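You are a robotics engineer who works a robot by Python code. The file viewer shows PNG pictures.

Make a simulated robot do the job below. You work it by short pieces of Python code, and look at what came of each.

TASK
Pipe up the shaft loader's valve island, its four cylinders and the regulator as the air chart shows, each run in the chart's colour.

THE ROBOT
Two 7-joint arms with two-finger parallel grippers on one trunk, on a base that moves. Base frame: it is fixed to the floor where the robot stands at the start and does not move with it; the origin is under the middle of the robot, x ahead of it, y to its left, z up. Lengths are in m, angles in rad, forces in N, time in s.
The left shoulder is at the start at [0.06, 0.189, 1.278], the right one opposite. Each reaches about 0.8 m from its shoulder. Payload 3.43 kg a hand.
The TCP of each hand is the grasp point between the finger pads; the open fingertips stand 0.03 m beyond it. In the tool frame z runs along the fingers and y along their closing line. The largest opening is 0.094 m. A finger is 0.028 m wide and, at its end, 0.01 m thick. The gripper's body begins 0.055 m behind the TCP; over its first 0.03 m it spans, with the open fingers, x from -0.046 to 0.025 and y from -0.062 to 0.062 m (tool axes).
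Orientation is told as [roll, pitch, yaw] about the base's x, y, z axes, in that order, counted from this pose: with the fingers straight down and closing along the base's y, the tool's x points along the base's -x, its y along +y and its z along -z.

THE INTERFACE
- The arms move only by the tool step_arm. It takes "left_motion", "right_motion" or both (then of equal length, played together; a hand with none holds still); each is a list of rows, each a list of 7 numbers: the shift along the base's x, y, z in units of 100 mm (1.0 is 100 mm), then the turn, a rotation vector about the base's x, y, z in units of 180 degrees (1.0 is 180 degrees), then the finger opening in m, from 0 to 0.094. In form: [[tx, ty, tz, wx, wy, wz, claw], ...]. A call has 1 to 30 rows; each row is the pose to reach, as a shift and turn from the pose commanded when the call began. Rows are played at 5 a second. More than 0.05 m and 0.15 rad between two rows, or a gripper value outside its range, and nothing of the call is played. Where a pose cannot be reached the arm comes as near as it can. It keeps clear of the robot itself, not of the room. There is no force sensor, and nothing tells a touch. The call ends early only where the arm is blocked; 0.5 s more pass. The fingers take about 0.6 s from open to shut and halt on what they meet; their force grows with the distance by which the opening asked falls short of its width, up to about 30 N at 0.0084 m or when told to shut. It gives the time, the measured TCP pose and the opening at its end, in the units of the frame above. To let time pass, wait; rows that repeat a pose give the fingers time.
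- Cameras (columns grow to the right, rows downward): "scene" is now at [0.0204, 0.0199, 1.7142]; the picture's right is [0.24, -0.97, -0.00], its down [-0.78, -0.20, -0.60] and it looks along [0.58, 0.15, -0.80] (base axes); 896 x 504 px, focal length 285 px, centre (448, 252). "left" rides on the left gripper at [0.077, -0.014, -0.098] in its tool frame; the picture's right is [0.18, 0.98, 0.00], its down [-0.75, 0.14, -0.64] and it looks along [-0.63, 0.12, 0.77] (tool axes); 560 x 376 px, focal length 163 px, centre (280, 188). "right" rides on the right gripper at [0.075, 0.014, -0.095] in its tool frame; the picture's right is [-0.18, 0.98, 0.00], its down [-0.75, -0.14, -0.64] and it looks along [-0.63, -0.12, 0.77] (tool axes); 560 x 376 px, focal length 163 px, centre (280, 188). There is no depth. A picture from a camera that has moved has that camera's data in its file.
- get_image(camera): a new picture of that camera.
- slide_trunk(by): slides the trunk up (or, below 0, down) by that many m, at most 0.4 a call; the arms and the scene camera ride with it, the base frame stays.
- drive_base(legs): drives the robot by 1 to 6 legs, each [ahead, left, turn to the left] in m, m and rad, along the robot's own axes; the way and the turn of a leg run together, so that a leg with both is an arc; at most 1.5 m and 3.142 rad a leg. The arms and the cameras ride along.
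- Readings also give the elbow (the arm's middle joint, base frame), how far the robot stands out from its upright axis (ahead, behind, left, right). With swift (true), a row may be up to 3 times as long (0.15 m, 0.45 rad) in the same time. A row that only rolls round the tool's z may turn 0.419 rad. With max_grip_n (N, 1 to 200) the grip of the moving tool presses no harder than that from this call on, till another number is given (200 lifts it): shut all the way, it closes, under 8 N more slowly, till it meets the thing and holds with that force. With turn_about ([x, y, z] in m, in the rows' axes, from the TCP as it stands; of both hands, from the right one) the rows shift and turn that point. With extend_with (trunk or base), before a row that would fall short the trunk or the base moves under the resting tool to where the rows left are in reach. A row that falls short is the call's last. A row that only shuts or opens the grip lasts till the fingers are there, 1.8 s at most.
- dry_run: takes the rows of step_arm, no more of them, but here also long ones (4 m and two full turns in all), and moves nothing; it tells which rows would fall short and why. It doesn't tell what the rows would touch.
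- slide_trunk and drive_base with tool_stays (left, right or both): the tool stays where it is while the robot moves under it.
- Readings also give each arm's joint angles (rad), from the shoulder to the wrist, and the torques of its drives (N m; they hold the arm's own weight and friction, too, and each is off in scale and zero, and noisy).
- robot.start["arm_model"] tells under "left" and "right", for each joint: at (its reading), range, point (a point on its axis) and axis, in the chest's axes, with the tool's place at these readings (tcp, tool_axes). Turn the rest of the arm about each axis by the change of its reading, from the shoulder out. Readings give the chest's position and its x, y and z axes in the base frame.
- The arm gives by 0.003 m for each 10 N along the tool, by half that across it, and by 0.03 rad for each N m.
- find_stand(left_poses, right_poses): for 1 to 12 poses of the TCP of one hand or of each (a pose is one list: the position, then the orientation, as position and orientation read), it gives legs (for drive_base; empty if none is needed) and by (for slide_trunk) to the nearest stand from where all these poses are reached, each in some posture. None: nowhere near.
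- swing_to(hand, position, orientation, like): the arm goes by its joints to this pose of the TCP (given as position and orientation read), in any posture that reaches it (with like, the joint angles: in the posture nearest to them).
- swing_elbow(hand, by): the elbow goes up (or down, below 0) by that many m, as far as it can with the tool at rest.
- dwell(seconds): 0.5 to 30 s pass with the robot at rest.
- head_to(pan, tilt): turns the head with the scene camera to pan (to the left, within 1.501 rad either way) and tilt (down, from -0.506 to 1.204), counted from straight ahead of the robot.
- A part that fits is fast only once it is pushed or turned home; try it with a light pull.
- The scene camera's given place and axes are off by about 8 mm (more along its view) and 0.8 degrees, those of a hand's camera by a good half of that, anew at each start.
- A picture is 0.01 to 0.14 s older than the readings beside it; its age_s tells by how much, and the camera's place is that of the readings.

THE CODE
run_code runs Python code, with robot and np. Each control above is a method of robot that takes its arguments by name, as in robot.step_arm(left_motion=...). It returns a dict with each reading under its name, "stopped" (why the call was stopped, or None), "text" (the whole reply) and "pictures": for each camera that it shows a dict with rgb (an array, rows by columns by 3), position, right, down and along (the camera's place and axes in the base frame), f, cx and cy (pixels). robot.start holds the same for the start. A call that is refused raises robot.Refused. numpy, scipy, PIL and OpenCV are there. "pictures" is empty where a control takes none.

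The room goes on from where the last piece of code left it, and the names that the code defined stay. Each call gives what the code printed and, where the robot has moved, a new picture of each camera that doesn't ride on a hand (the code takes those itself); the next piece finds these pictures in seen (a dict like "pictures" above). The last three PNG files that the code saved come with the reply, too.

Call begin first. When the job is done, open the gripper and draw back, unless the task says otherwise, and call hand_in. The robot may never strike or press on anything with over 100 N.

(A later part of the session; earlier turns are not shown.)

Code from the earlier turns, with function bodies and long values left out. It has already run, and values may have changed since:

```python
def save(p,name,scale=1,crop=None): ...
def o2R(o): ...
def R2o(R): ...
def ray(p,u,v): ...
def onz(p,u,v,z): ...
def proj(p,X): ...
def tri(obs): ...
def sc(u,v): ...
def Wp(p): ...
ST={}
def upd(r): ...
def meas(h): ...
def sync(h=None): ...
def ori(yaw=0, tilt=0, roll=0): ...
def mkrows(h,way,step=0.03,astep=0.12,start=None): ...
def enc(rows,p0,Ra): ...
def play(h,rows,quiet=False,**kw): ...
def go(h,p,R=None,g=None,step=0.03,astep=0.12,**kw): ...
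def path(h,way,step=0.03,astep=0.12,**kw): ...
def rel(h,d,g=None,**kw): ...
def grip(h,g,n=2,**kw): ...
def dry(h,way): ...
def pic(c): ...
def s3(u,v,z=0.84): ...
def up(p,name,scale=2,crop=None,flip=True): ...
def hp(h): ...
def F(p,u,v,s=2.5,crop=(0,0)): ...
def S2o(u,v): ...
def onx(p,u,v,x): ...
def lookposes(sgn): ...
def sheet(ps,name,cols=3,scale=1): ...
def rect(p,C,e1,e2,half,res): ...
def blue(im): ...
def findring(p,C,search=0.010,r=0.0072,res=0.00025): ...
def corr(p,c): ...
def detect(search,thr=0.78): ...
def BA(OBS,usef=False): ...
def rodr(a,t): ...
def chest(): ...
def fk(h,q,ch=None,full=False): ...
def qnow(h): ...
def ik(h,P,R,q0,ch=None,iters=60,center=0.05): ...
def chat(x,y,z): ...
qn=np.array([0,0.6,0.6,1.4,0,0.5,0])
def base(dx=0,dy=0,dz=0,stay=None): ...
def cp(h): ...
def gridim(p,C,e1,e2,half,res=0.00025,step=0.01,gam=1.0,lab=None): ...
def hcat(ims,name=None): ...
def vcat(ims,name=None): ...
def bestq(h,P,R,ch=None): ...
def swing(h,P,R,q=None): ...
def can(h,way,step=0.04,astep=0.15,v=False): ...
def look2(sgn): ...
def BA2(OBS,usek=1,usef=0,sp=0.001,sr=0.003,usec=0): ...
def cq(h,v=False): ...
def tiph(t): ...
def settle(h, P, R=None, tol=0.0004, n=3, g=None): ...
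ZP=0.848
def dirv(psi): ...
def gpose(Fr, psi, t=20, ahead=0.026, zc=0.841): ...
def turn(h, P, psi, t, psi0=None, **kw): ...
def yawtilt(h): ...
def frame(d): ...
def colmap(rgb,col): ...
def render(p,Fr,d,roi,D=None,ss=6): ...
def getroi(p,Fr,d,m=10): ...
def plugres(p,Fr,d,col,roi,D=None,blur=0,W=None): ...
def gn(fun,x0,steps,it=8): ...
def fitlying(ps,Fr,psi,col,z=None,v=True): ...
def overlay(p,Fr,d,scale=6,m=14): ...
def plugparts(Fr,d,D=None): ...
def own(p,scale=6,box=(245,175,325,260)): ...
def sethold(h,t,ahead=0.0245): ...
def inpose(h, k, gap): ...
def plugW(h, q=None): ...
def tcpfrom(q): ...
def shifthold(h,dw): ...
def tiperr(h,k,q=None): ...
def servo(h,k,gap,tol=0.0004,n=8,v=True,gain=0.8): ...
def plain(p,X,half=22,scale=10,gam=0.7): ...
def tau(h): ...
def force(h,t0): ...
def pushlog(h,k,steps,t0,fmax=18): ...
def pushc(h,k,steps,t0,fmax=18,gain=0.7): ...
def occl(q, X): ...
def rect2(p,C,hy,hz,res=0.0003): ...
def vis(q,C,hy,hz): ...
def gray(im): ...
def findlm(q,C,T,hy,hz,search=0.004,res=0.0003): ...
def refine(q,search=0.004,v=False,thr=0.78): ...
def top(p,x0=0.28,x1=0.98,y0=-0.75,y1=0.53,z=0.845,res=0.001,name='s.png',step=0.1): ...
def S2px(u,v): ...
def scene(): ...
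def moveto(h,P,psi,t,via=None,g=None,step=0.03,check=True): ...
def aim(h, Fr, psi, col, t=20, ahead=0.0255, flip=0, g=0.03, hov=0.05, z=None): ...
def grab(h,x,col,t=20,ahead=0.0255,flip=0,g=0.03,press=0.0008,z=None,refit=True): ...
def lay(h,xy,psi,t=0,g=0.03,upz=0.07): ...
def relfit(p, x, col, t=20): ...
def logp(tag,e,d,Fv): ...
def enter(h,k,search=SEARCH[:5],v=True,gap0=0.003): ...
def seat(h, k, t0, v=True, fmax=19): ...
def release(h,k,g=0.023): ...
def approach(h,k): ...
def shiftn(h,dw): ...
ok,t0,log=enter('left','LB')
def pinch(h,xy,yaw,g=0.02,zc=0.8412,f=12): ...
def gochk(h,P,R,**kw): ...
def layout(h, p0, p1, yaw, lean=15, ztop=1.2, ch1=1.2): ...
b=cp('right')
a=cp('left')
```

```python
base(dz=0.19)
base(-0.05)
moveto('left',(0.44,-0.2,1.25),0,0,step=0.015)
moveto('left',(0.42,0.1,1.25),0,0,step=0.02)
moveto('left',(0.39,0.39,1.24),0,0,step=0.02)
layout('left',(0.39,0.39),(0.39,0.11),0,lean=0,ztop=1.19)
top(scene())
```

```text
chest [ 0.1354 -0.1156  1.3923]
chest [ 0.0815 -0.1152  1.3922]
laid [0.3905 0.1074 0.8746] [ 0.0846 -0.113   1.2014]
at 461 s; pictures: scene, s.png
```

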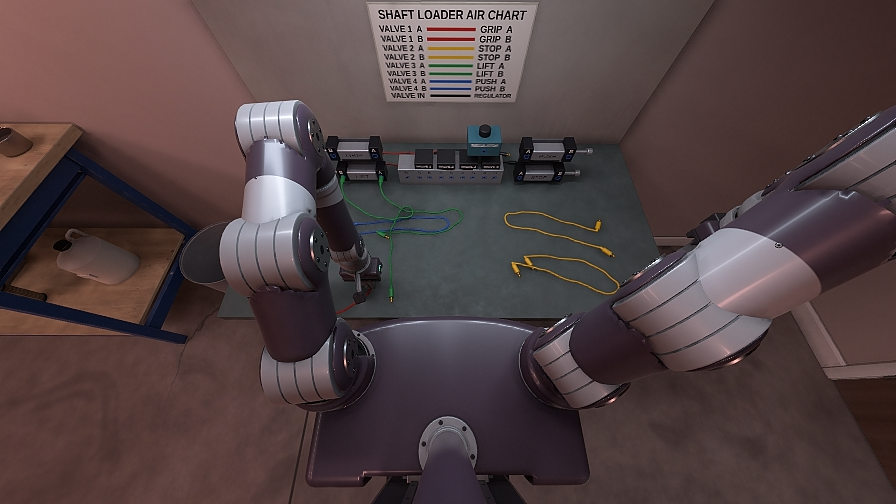

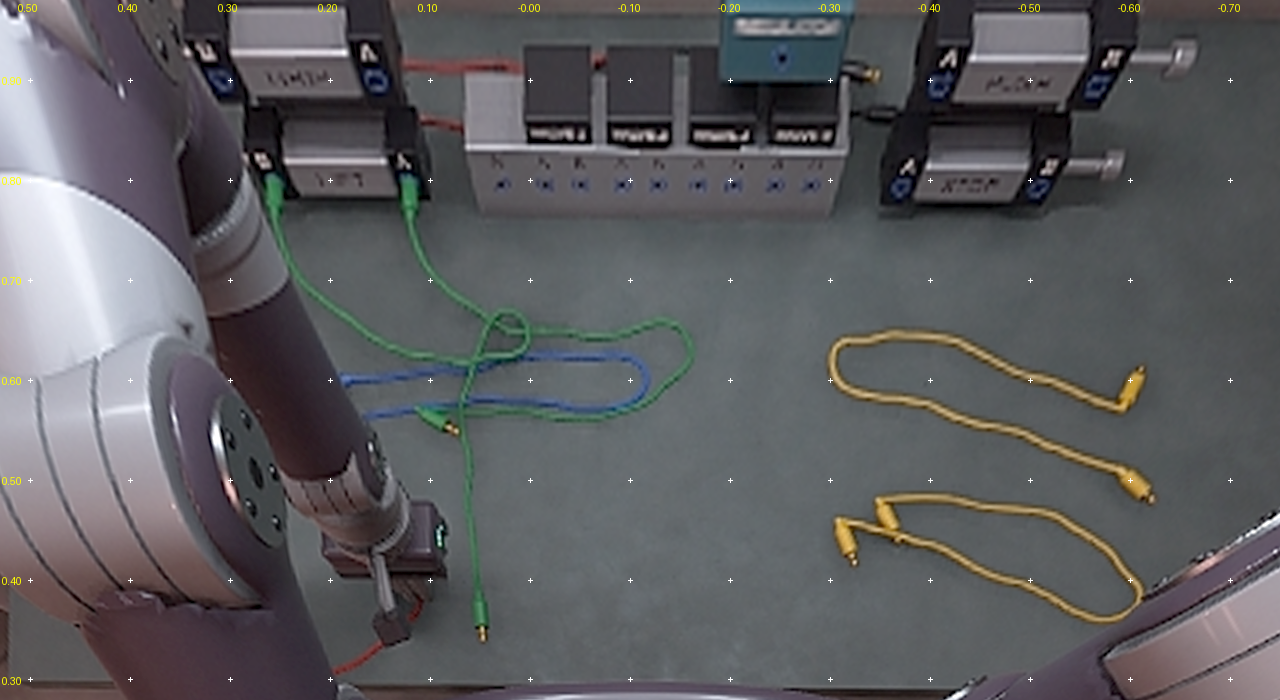

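```python
moveto('left',(0.44,0.10,0.885),0,0,step=0.012)
moveto('right',(0.42,-0.25,1.05),60,10,g=0.094)
moveto('right',(0.36,-0.12,1.0),85,30)
b=cp('right'); up(b,'r.png',2.5,(100,100,460,300)); a=cp('left'); up(a,'l.png',2)
```

```text
at 469 s; pictures: scene, r.png, l.png
```

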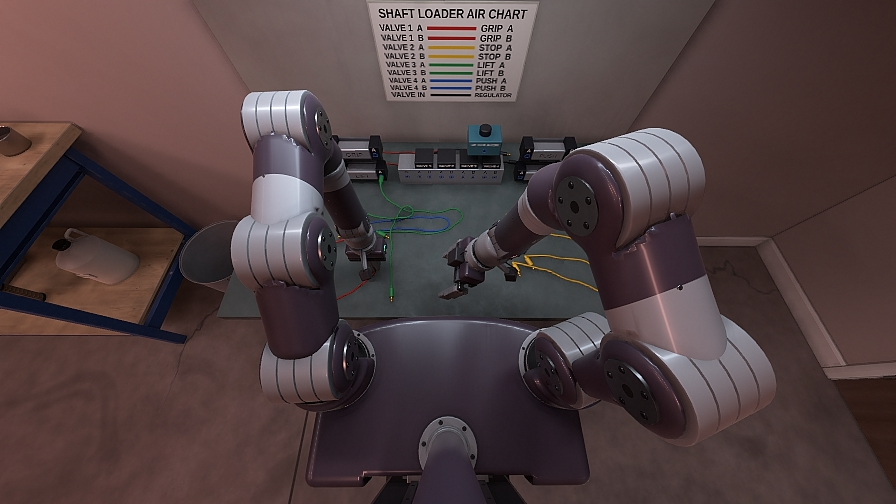

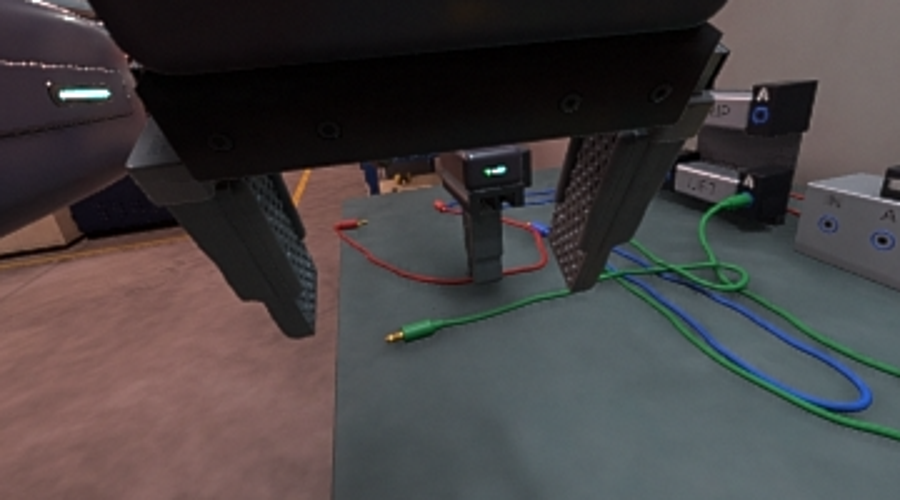

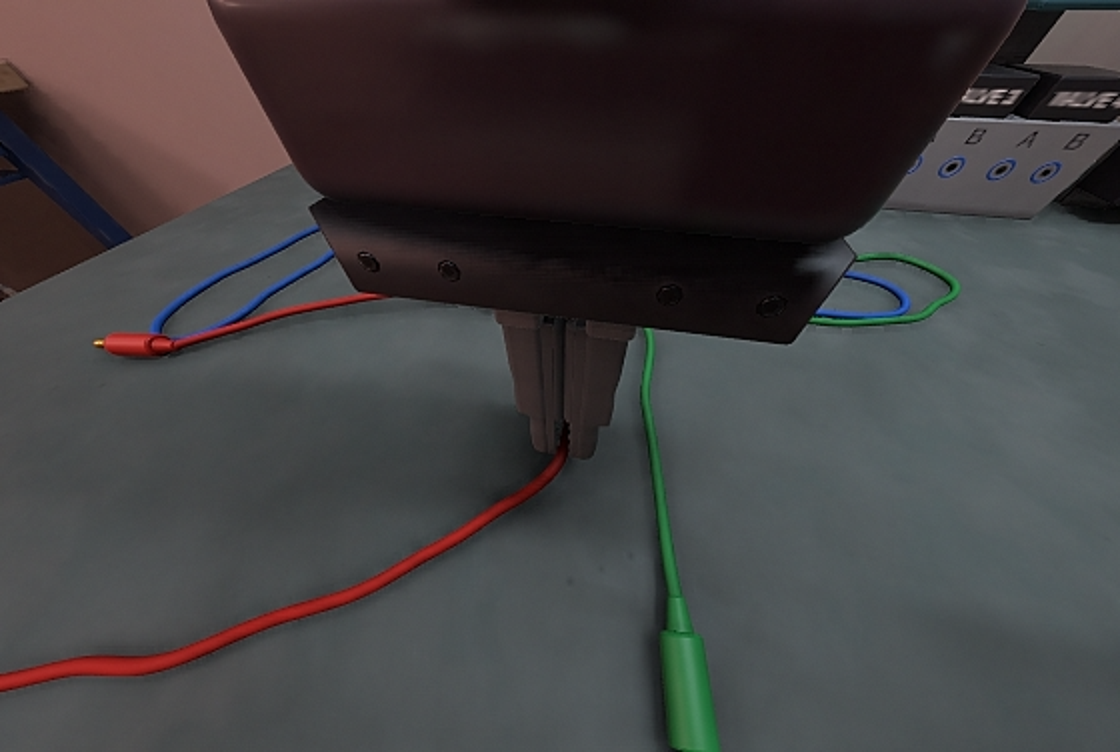

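```python
moveto('left',(0.44,0.095,0.876),-18,0,step=0.01)
b=cp('right'); i1=up(b,'r.png',2.5,(100,100,460,300))
go('left',(0.44,0.095,0.8725),None,quiet=True)
grip('left',0.008,3,max_grip_n=200); grip('left',0.014,3); grip('left',0.022,3)
b=cp('right'); i2=up(b,'r.png',2.5,(100,100,460,300)); vcat([i1,i2],'r.png')
rel('left',(0,0,0.1))
moveto('right',(0.42,-0.3,1.05),30,10,g=0.03)
moveto('right',(0.4,-0.62,1.1),0,0)
moveto('left',(0.45,0.22,1.05),0,0,g=0.094)
a=cp('left'); top(a,0.28,0.72,-0.1,0.53,0.846,0.0006,'t.png',0.05)
```

```text
left at [0.4404 0.0946 0.8733] err mm [ 0.4 -0.4  0.8] ang 0.0035 gap 0.0071
left at [0.4402 0.0949 0.873 ] err mm [ 0.2 -0.1  0.5] ang 0.0035 gap 0.0145
left at [0.44   0.0939 0.8722] err mm [-0.  -1.1 -0.3] ang 0.0066 gap 0.0223
left at [0.4386 0.0953 0.972 ] err mm [-1.4  0.3 -0.5] ang 0.0069 gap 0.0223
at 483 s; pictures: scene, r.png, t.png
```

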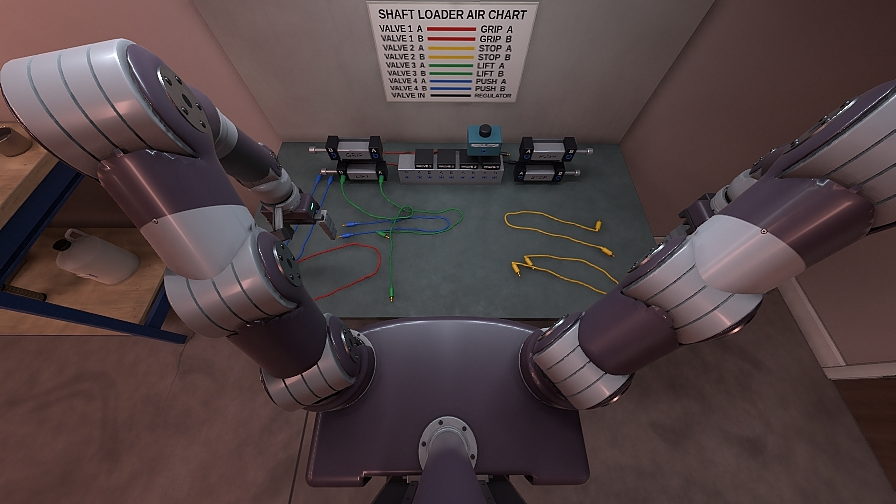

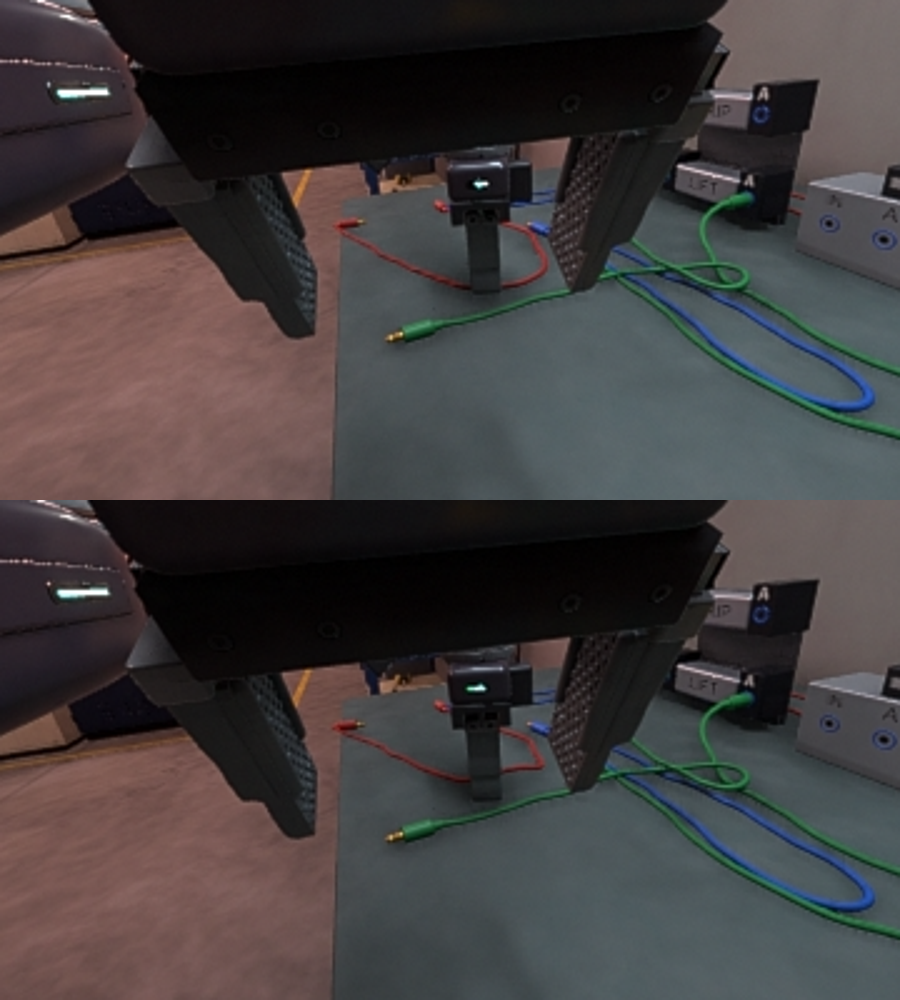

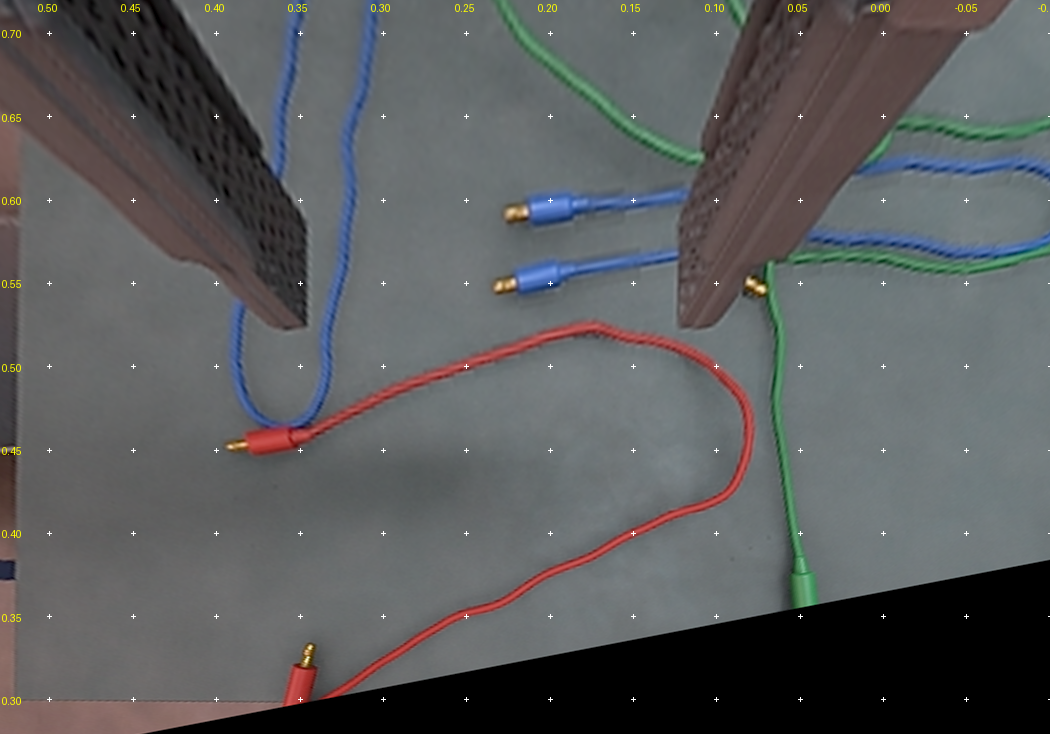

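```python
P,R=gpose((0.322,0.346),-12); print(bestq('left',P,R))
moveto('left',(0.36,0.35,1.0),-12,10,g=0.03)
x,a=aim('left',(0.322,0.346),-12,'red')
print(qnow('left')); hcat([overlay(a,np.r_[x[:2],ZP],dirv(x[2]),5,35)],'t.png')
```

```text
(array([ 1.2774,  0.2571,  1.3252,  1.2974,  1.0017,  0.4164, -2.4481]), np.float64(4.447530965099041e-16), np.float64(0.33286253288042733))
fit [  0.3205   0.3457 -13.9535] rms 0.205
[ 1.283  0.415  0.728  1.841  1.237  0.372 -2.7  ]
at 486 s; pictures: scene, t.png
```

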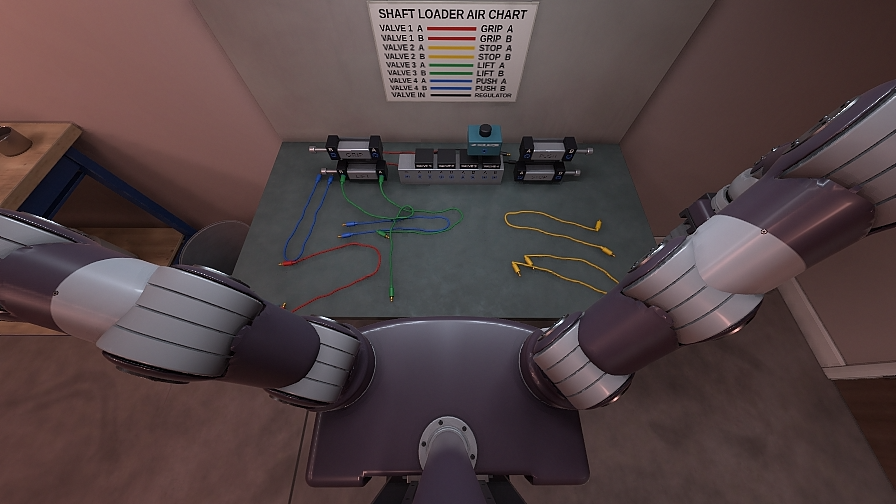

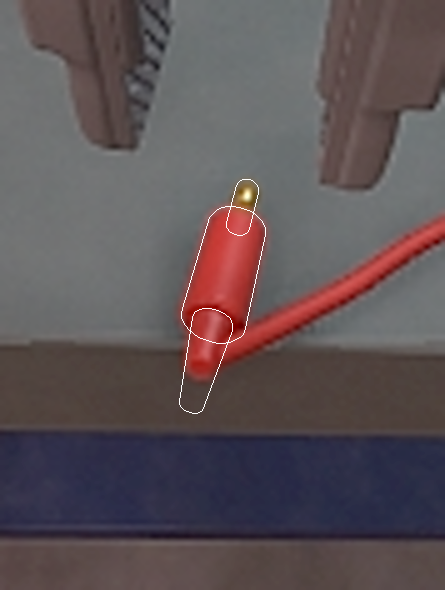

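```python
r3=grab('left',x,'red',t=0,ahead=0.006,g=0.023,press=0.0)
moveto('left',(0.35,0.35,0.895),50,0,step=0.012)
moveto('left',(0.385,0.355,0.895),100,0,step=0.012)
a=cp('left'); up(a,'l.png',2)
```

```text
fit [  0.3204   0.3452 -13.8787] rms 0.202
grab dz 3.4 Fz -5.9 gap 0.0125
at 496 s; pictures: scene, l.png
```

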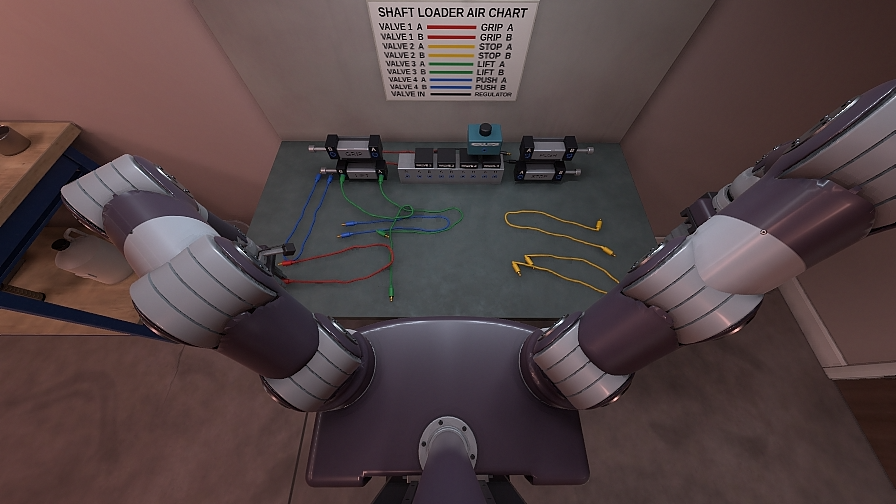

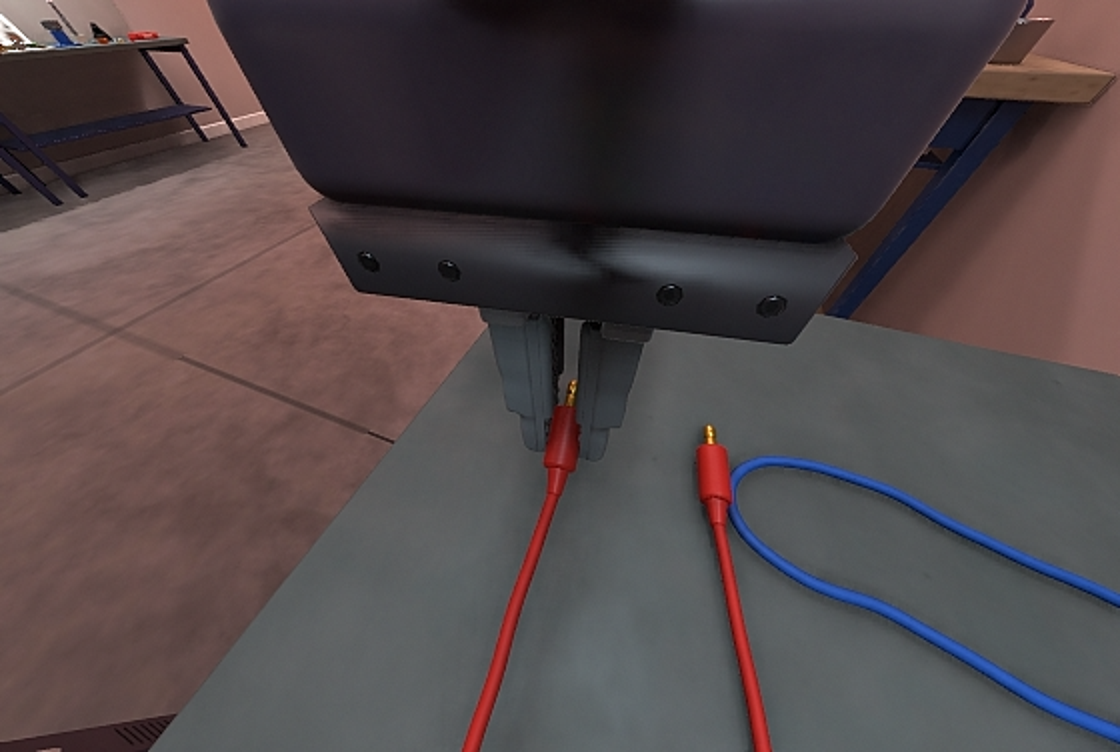

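```python
def lay(h,xy,psi,t=0,g=0.03,upz=0.06,dz=0.001):
    moveto(h,(xy[0],xy[1],0.8403+tiph(t)+0.015),psi,t,step=0.012)
    go(h,(xy[0],xy[1],0.8403+tiph(t)+dz),None,step=0.008,quiet=True)
    grip(h,0.017,3,quiet=True); grip(h,g,2,quiet=True); rel(h,(0,0,upz),step=0.02,quiet=True)
lay('left',(0.385,0.375),95,dz=0.004)
a=cp('left'); top(a,0.30,0.50,0.28,0.46,ZP,0.0004,'t.png',0.02)
```

```text
at 500 s; pictures: scene, t.png
```

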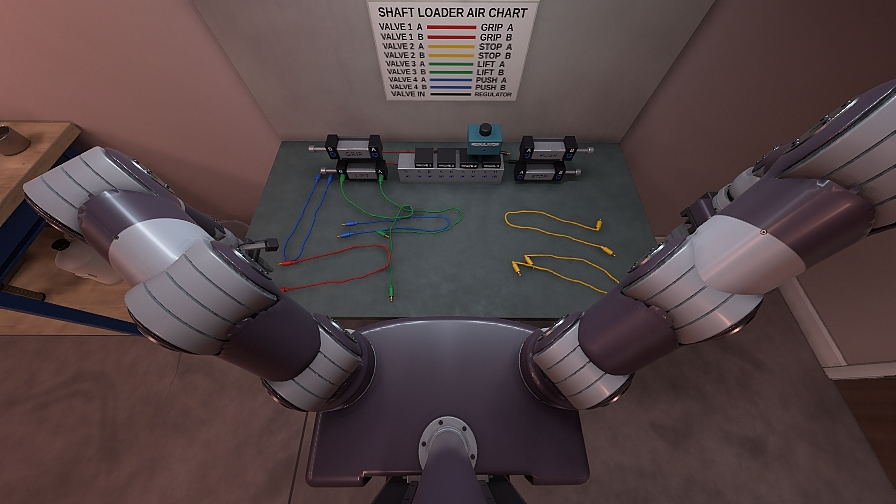

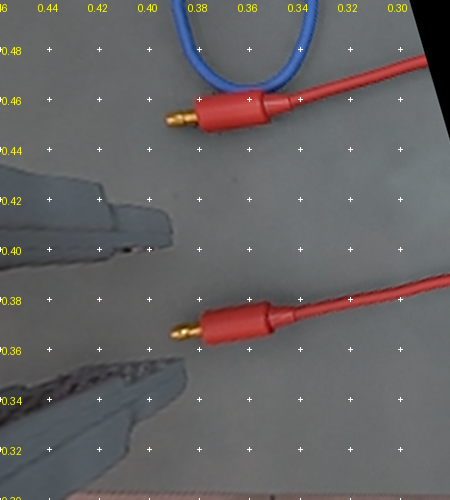

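```python
moveto('left',(0.42,0.36,1.05),0,10)
P,R=gpose((0.355,0.048),181); q0=qn.copy(); q0[6]=-2.3; print(ik('right',P,R,q0))
moveto('right',(0.48,-0.2,1.0),60,5,g=0.03)
moveto('right',(0.43,0.0,0.97),150,10)
x,a=aim('right',(0.355,0.048),181,'green')
print(qnow('right')); hcat([overlay(a,np.r_[x[:2],ZP],dirv(x[2]),5,35)],'t.png')
```

```text
(array([-0.8452,  0.9891,  0.4019,  1.1982,  0.3524,  0.8246, -2.5839]), np.float64(3.3792633082344927e-16), np.float64(0.13530416399909828))
fit [  0.3515   0.0457 186.7203] rms 0.121
[-0.845  1.014  0.045  1.524  0.353  0.829 -2.585]
at 513 s; pictures: scene, t.png
```

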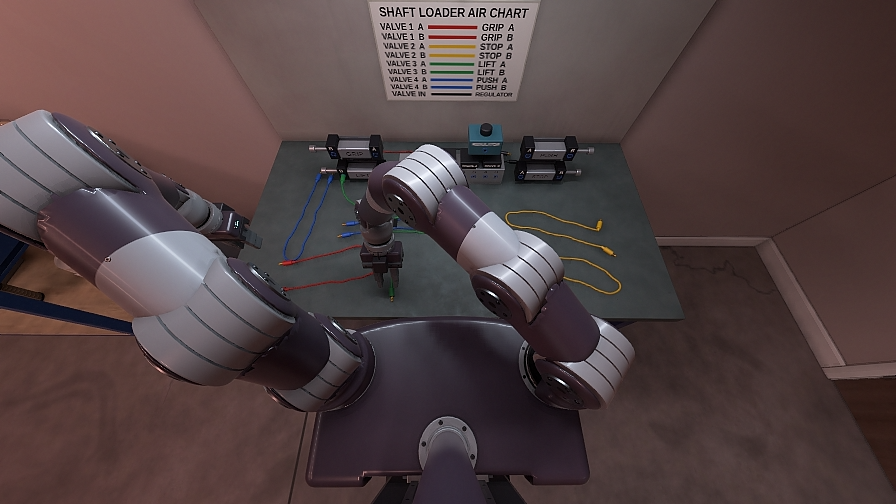

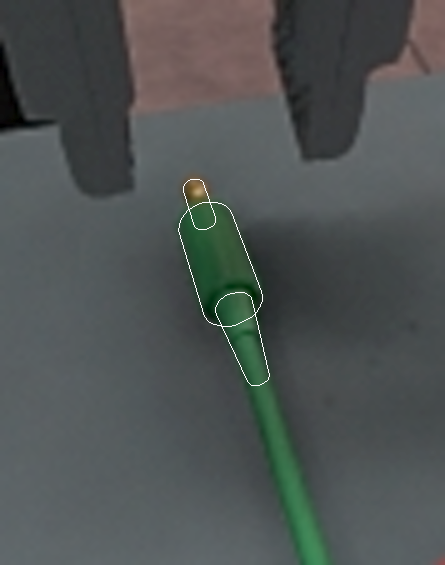

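```python
r3=grab('right',x,'green')
print('rel',relfit(r3[0],x,'green')); REFB=r3[2]
moveto('right',(0.45,0.04,1.03),170,10,step=0.015)
moveto('right',(0.52,-0.02,1.1),90,10,step=0.015)
moveto('right',(0.55,-0.12,1.05),0,10,step=0.015)
a=cp('left'); up(a,'l.png',2)
hcat([own(r3[2],box=(235,175,315,260)),own(cp('right'),box=(235,175,315,260))],'t.png')
```

```text
fit [  0.3505   0.0444 186.5189] rms 0.138
grab dz -0.8 Fz -2.6 gap 0.0128
rel (np.float64(0.02415833891729595), np.float64(-0.0016893375183882446), np.float64(0.1599226779046603))
at 526 s; pictures: scene, l.png, t.png
```

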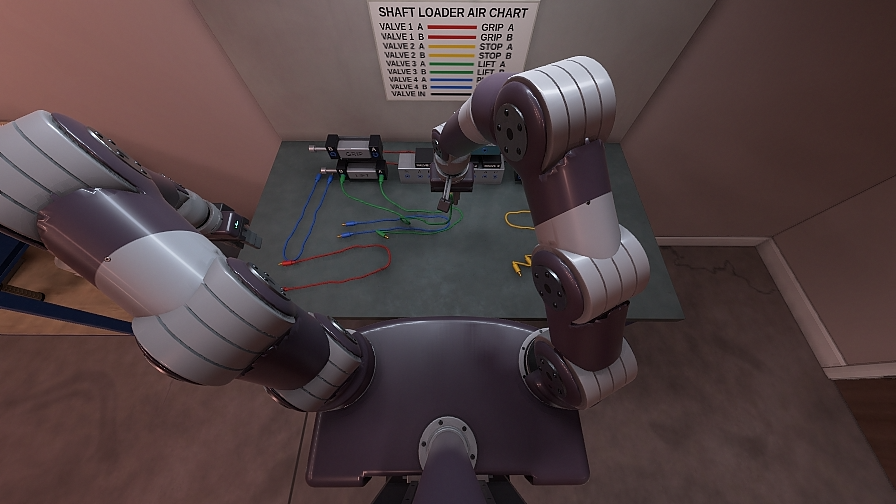

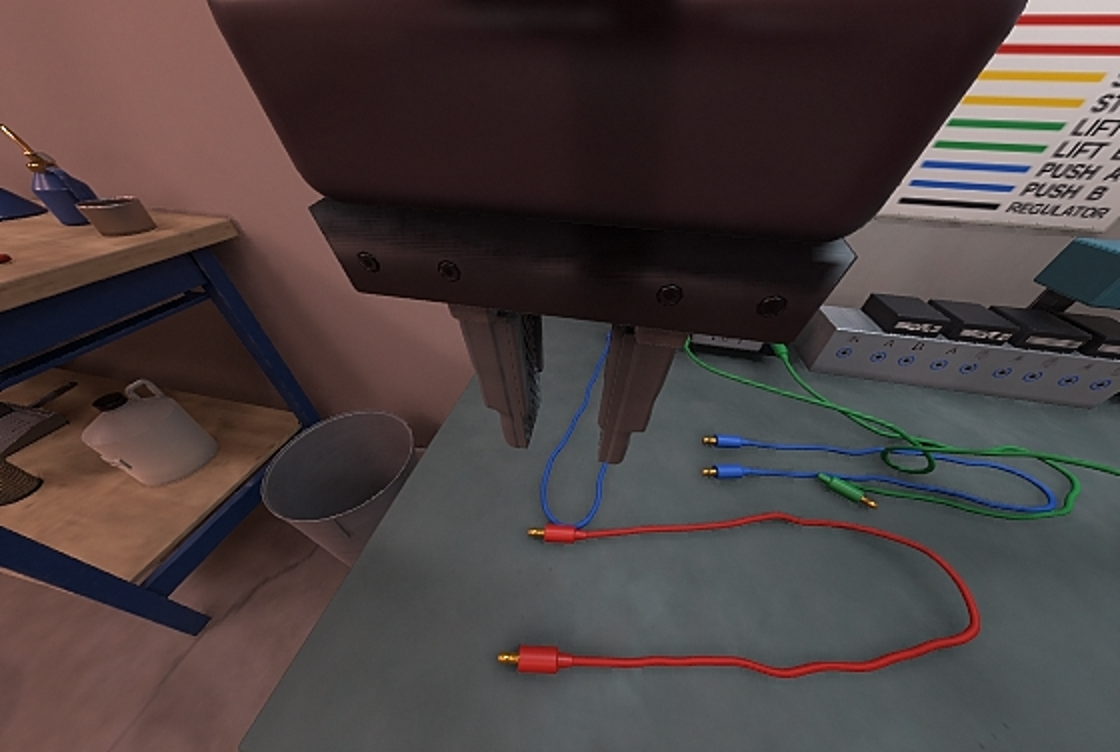

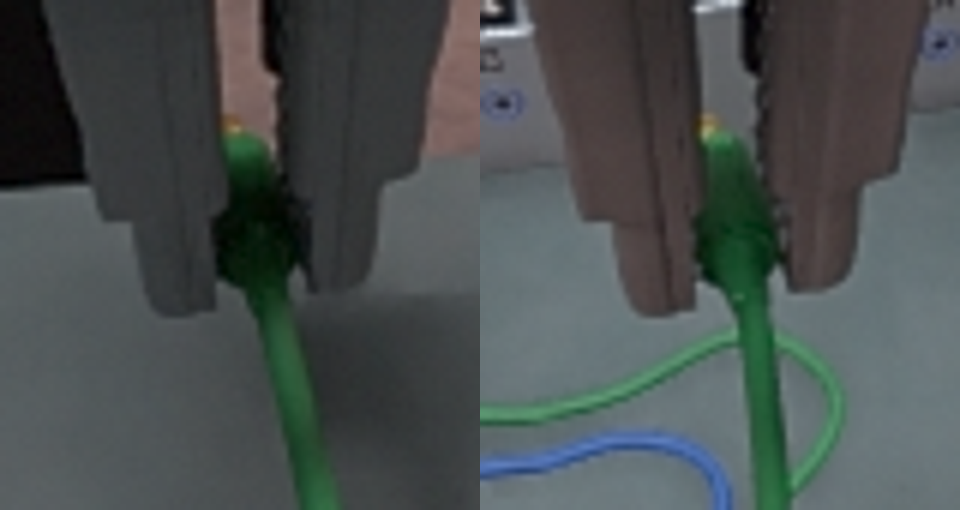

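```python
moveto('left',(0.5,0.12,0.99),-45,20,g=0.094)
a=cp('left'); up(a,'l.png',3,(60,120,500,330))
print(ST['right_joint torques'])
```

```text
[-0.42, -13.94, -7.31, -4.42, 0.02, -0.14, 0.06]
at 528 s; pictures: scene, l.png
```

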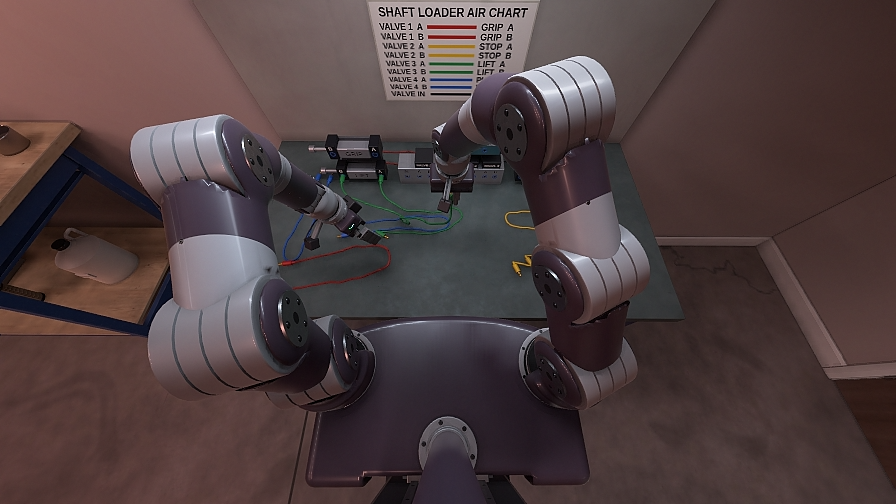

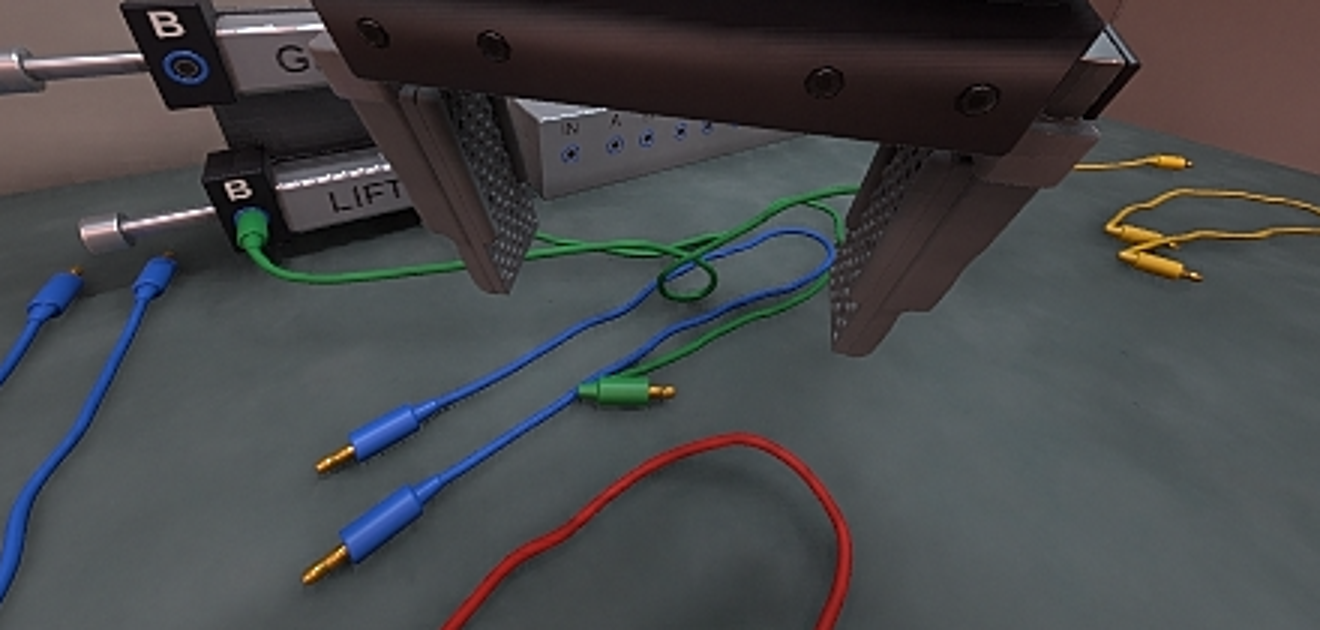

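```python
moveto('left',(0.60,0.10,0.93),-10,5,g=0.094)
a=cp('left'); up(a,'l.png',4,(200,130,520,330))
```

```text
at 530 s; pictures: scene, l.png
```

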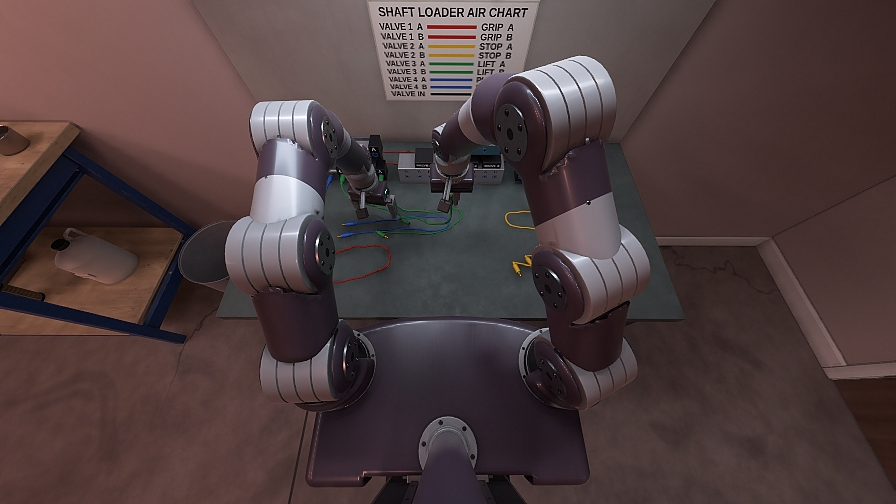

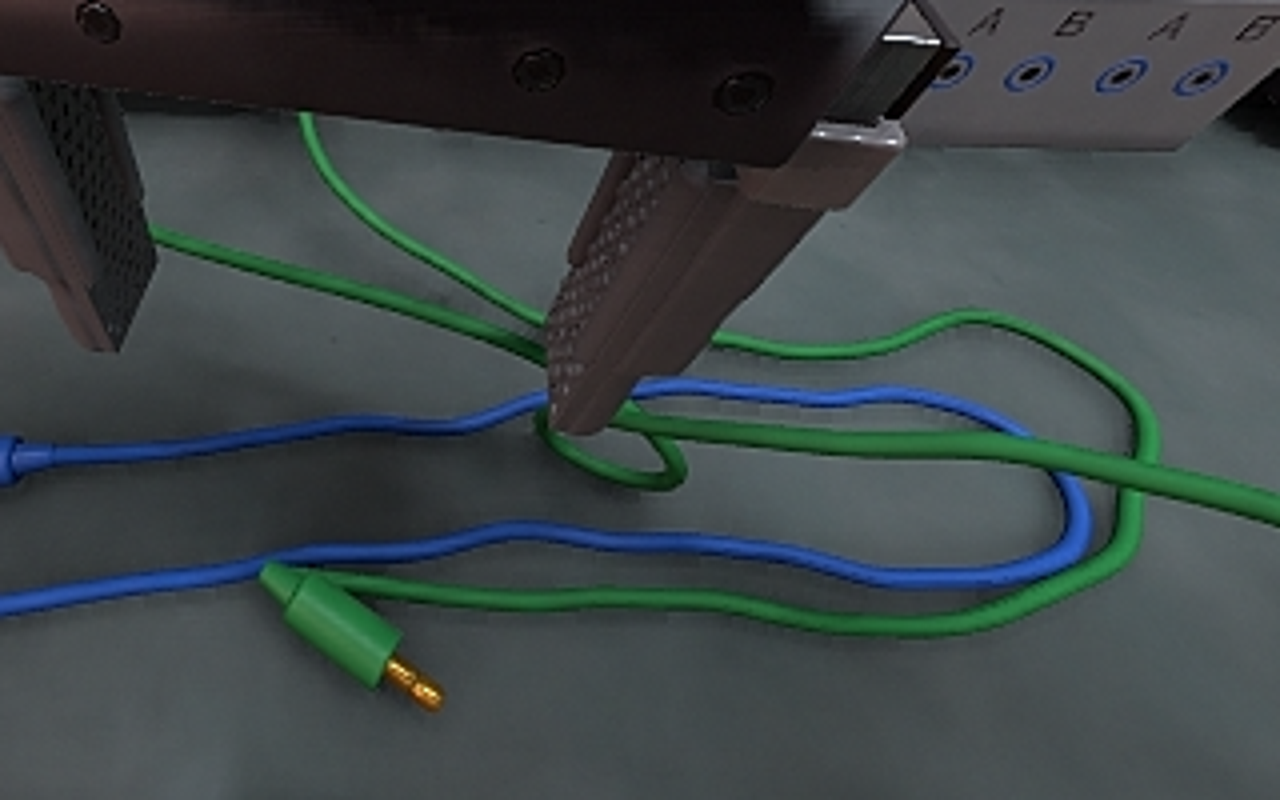

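```python
moveto('left',(0.46,0.24,1.0),-45,20,g=0.094)
ims=[]
def shot(): 
    a=cp('left'); return up(a,'l.png',1.5,(100,60,560,300))
moveto('right',(0.52,-0.10,1.10),90,5,step=0.015); ims.append(shot())
moveto('right',(0.52,-0.10,1.10),185,0,step=0.015); ims.append(shot())
print(qnow('right'))
hcat(ims,'l.png')
```

```text
[-0.485  0.499  0.082  1.677 -0.007  0.883 -2.735]
at 539 s; pictures: scene, l.png
```

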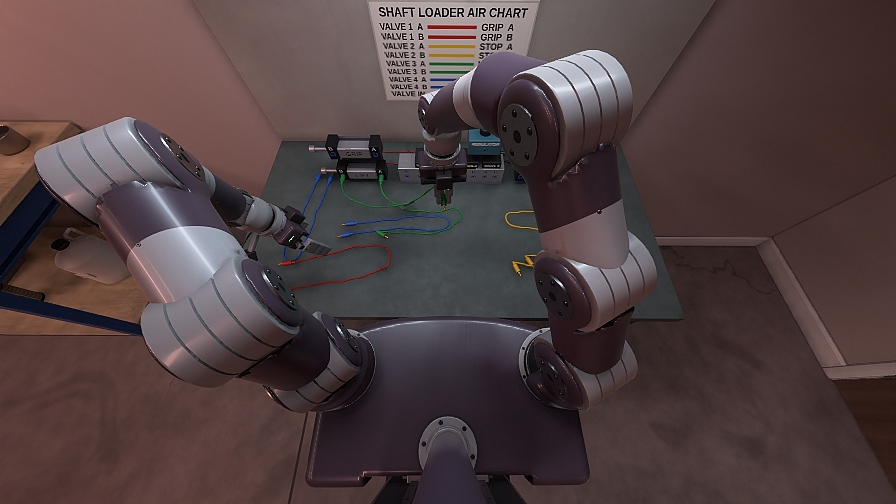

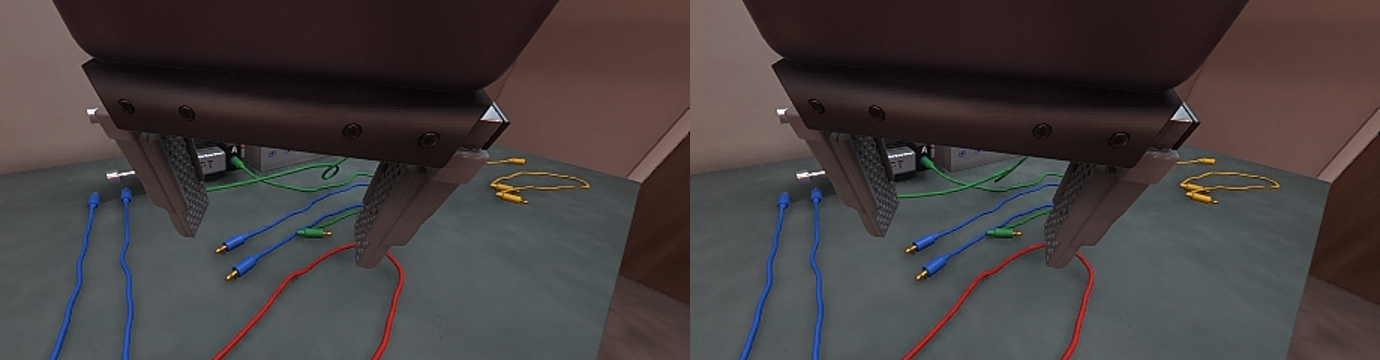

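```python
moveto('left',(0.50,0.20,1.08),10,20,g=0.094)
a=cp('left'); up(a,'l.png',3,(200,60,560,330)); top(scene(),0.4,0.85,-0.3,0.3,0.9,0.0007)
```

```text
at 541 s; pictures: scene, l.png, s.png
```

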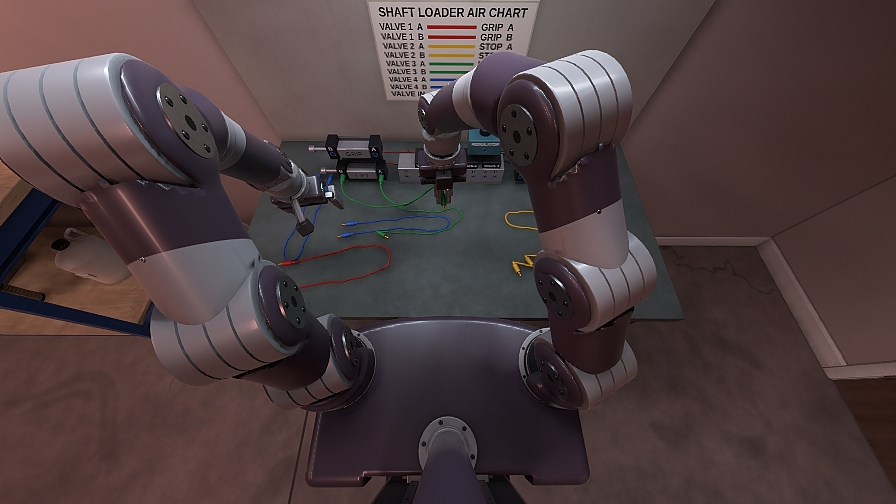

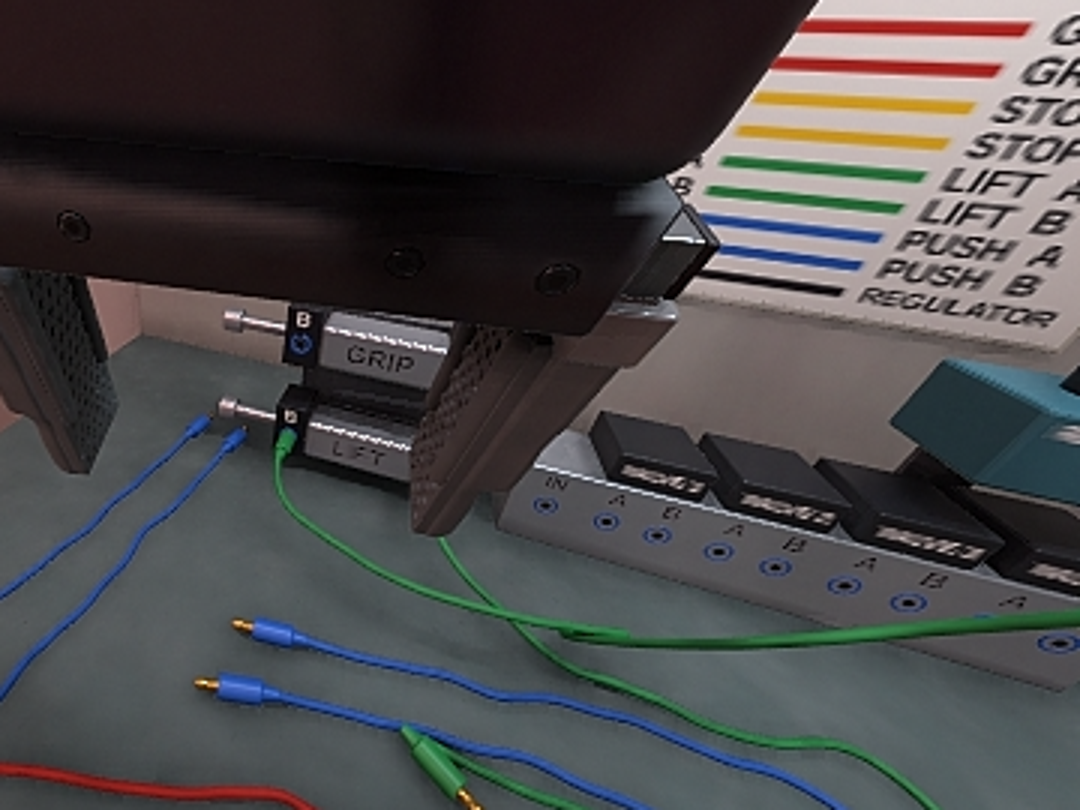

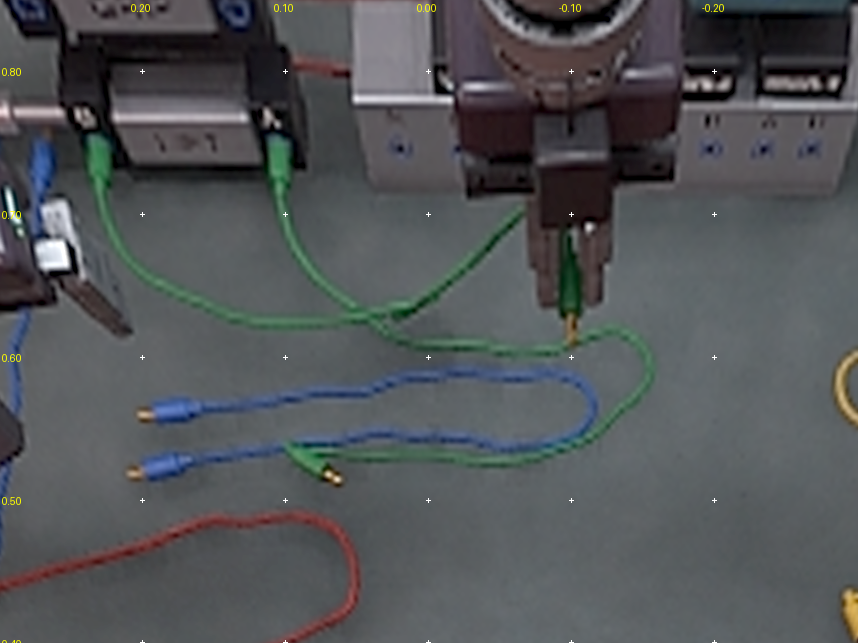

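```python
moveto('left',(0.46,0.19,0.99),0,25,g=0.094)
A0=np.array([0.73,0.241,0.88]); u=np.array([-0.28,-0.39,0.17]); u/=np.linalg.norm(u)
ims=[]; 
for L in (0.50,0.52,0.54,0.555):
    moveto('right',A0+u*L+[-0.012,0,0.028],195,0,step=0.008)
    if L==0.50: t0=tau('right')
    a=cp('left'); print(L,force('right',t0))
    ims.append(up(a,'l.png',2.5,(300,90,560,260)))
vcat([hcat(ims[:2]),hcat(ims[2:])],'l.png')
```

```text
0.5 [0. 0. 0.]
0.52 [ 0.0267 -0.4176 -1.7297]
0.54 [ 0.0637 -0.3899 -1.8397]
0.555 [ 0.0666 -0.7175 -2.76  ]
at 549 s; pictures: scene, l.png
```

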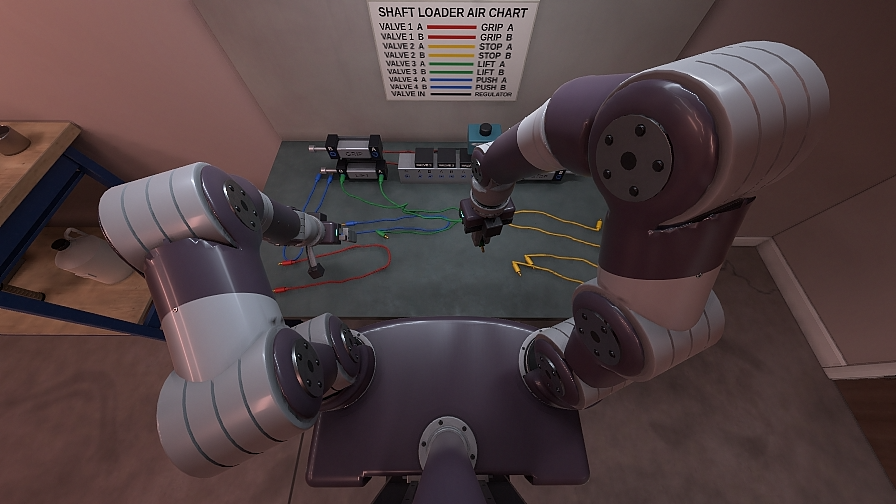

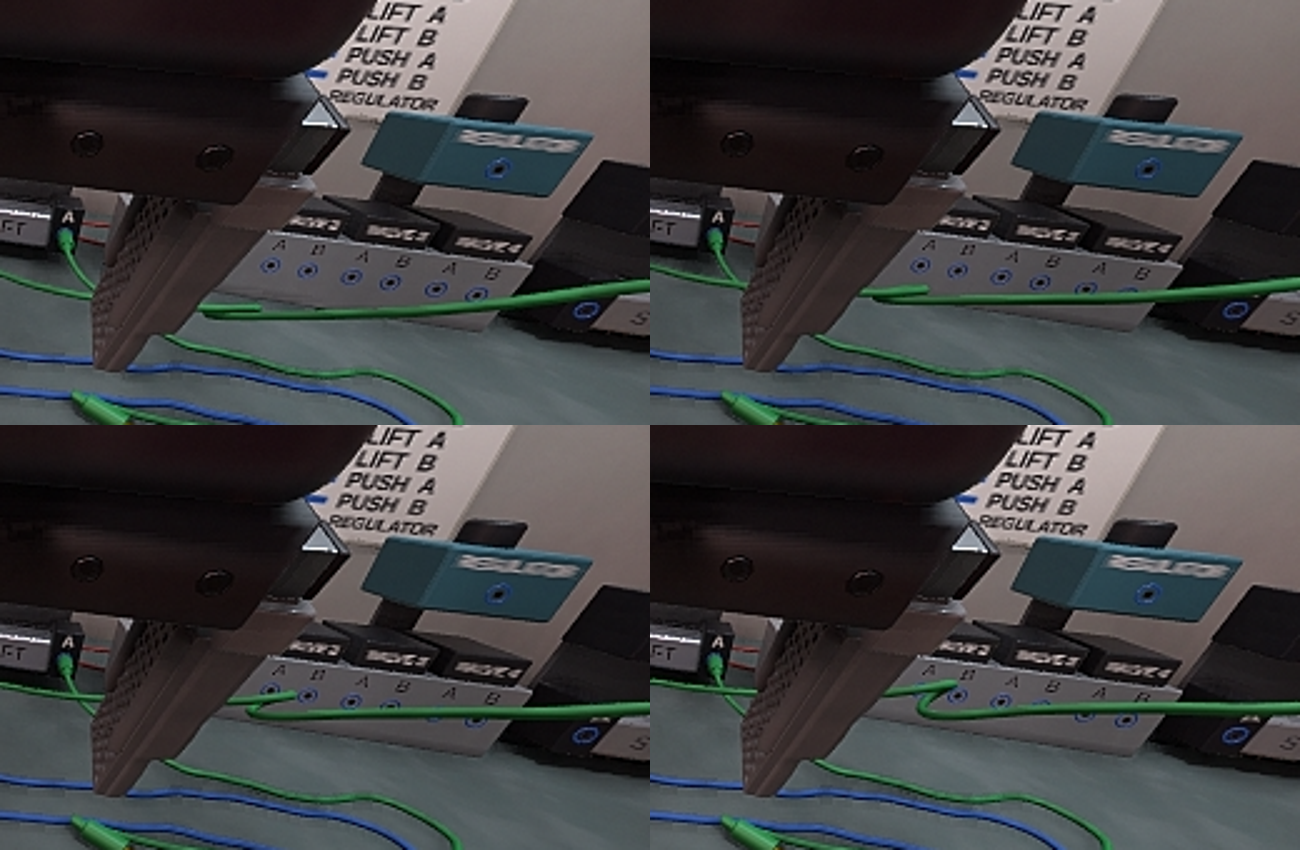

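```python
ims=[]; 
for L in (0.568,0.58,0.59,0.598):
    t0=tau('right')
    moveto('right',A0+u*L+[-0.012,0,0.028],195,0,step=0.006)
    a=cp('left'); Fv=force('right',t0); print(L,Fv)
    ims.append(up(a,'l.png',2.5,(300,90,560,260)))
    if Fv@u>2: break
vcat([hcat(ims[:2]),hcat(ims[2:])] if len(ims)>2 else ims,'l.png')
```

```text
0.568 [ 0.0699  0.3384 -0.0783]
0.58 [ 0.0336 -0.3694 -1.8855]
0.59 [-0.3491  0.149   0.3036]
right hand would fall short: row 1 (row 1: joint 7 at its end (1 is at the shoulder); short by 0.01 m and 0.017 rad; the last pose is in reach with the trunk moved by 0.1 m; with extend_with the robot looks for a place from which the rows are in reach)
Traceback (most recent call last):
  File "code70", line 5, in <module>
    moveto('right',A0+u*L+[-0.012,0,0.028],195,0,step=0.006)
    ~~~~~~^^^^^^^^^^^^^^^^^^^^^^^^^^^^^^^^^^^^^^^^^^^^^^^^^^
  File "code39", line 5, in moveto
    if check and not can(h,w,v=True): raise RuntimeError('no reach')
                                      ^^^^^^^^^^^^^^^^^^^^^^^^^^^^^^
RuntimeError: no reach
at 552 s; pictures: scene, l.png
```

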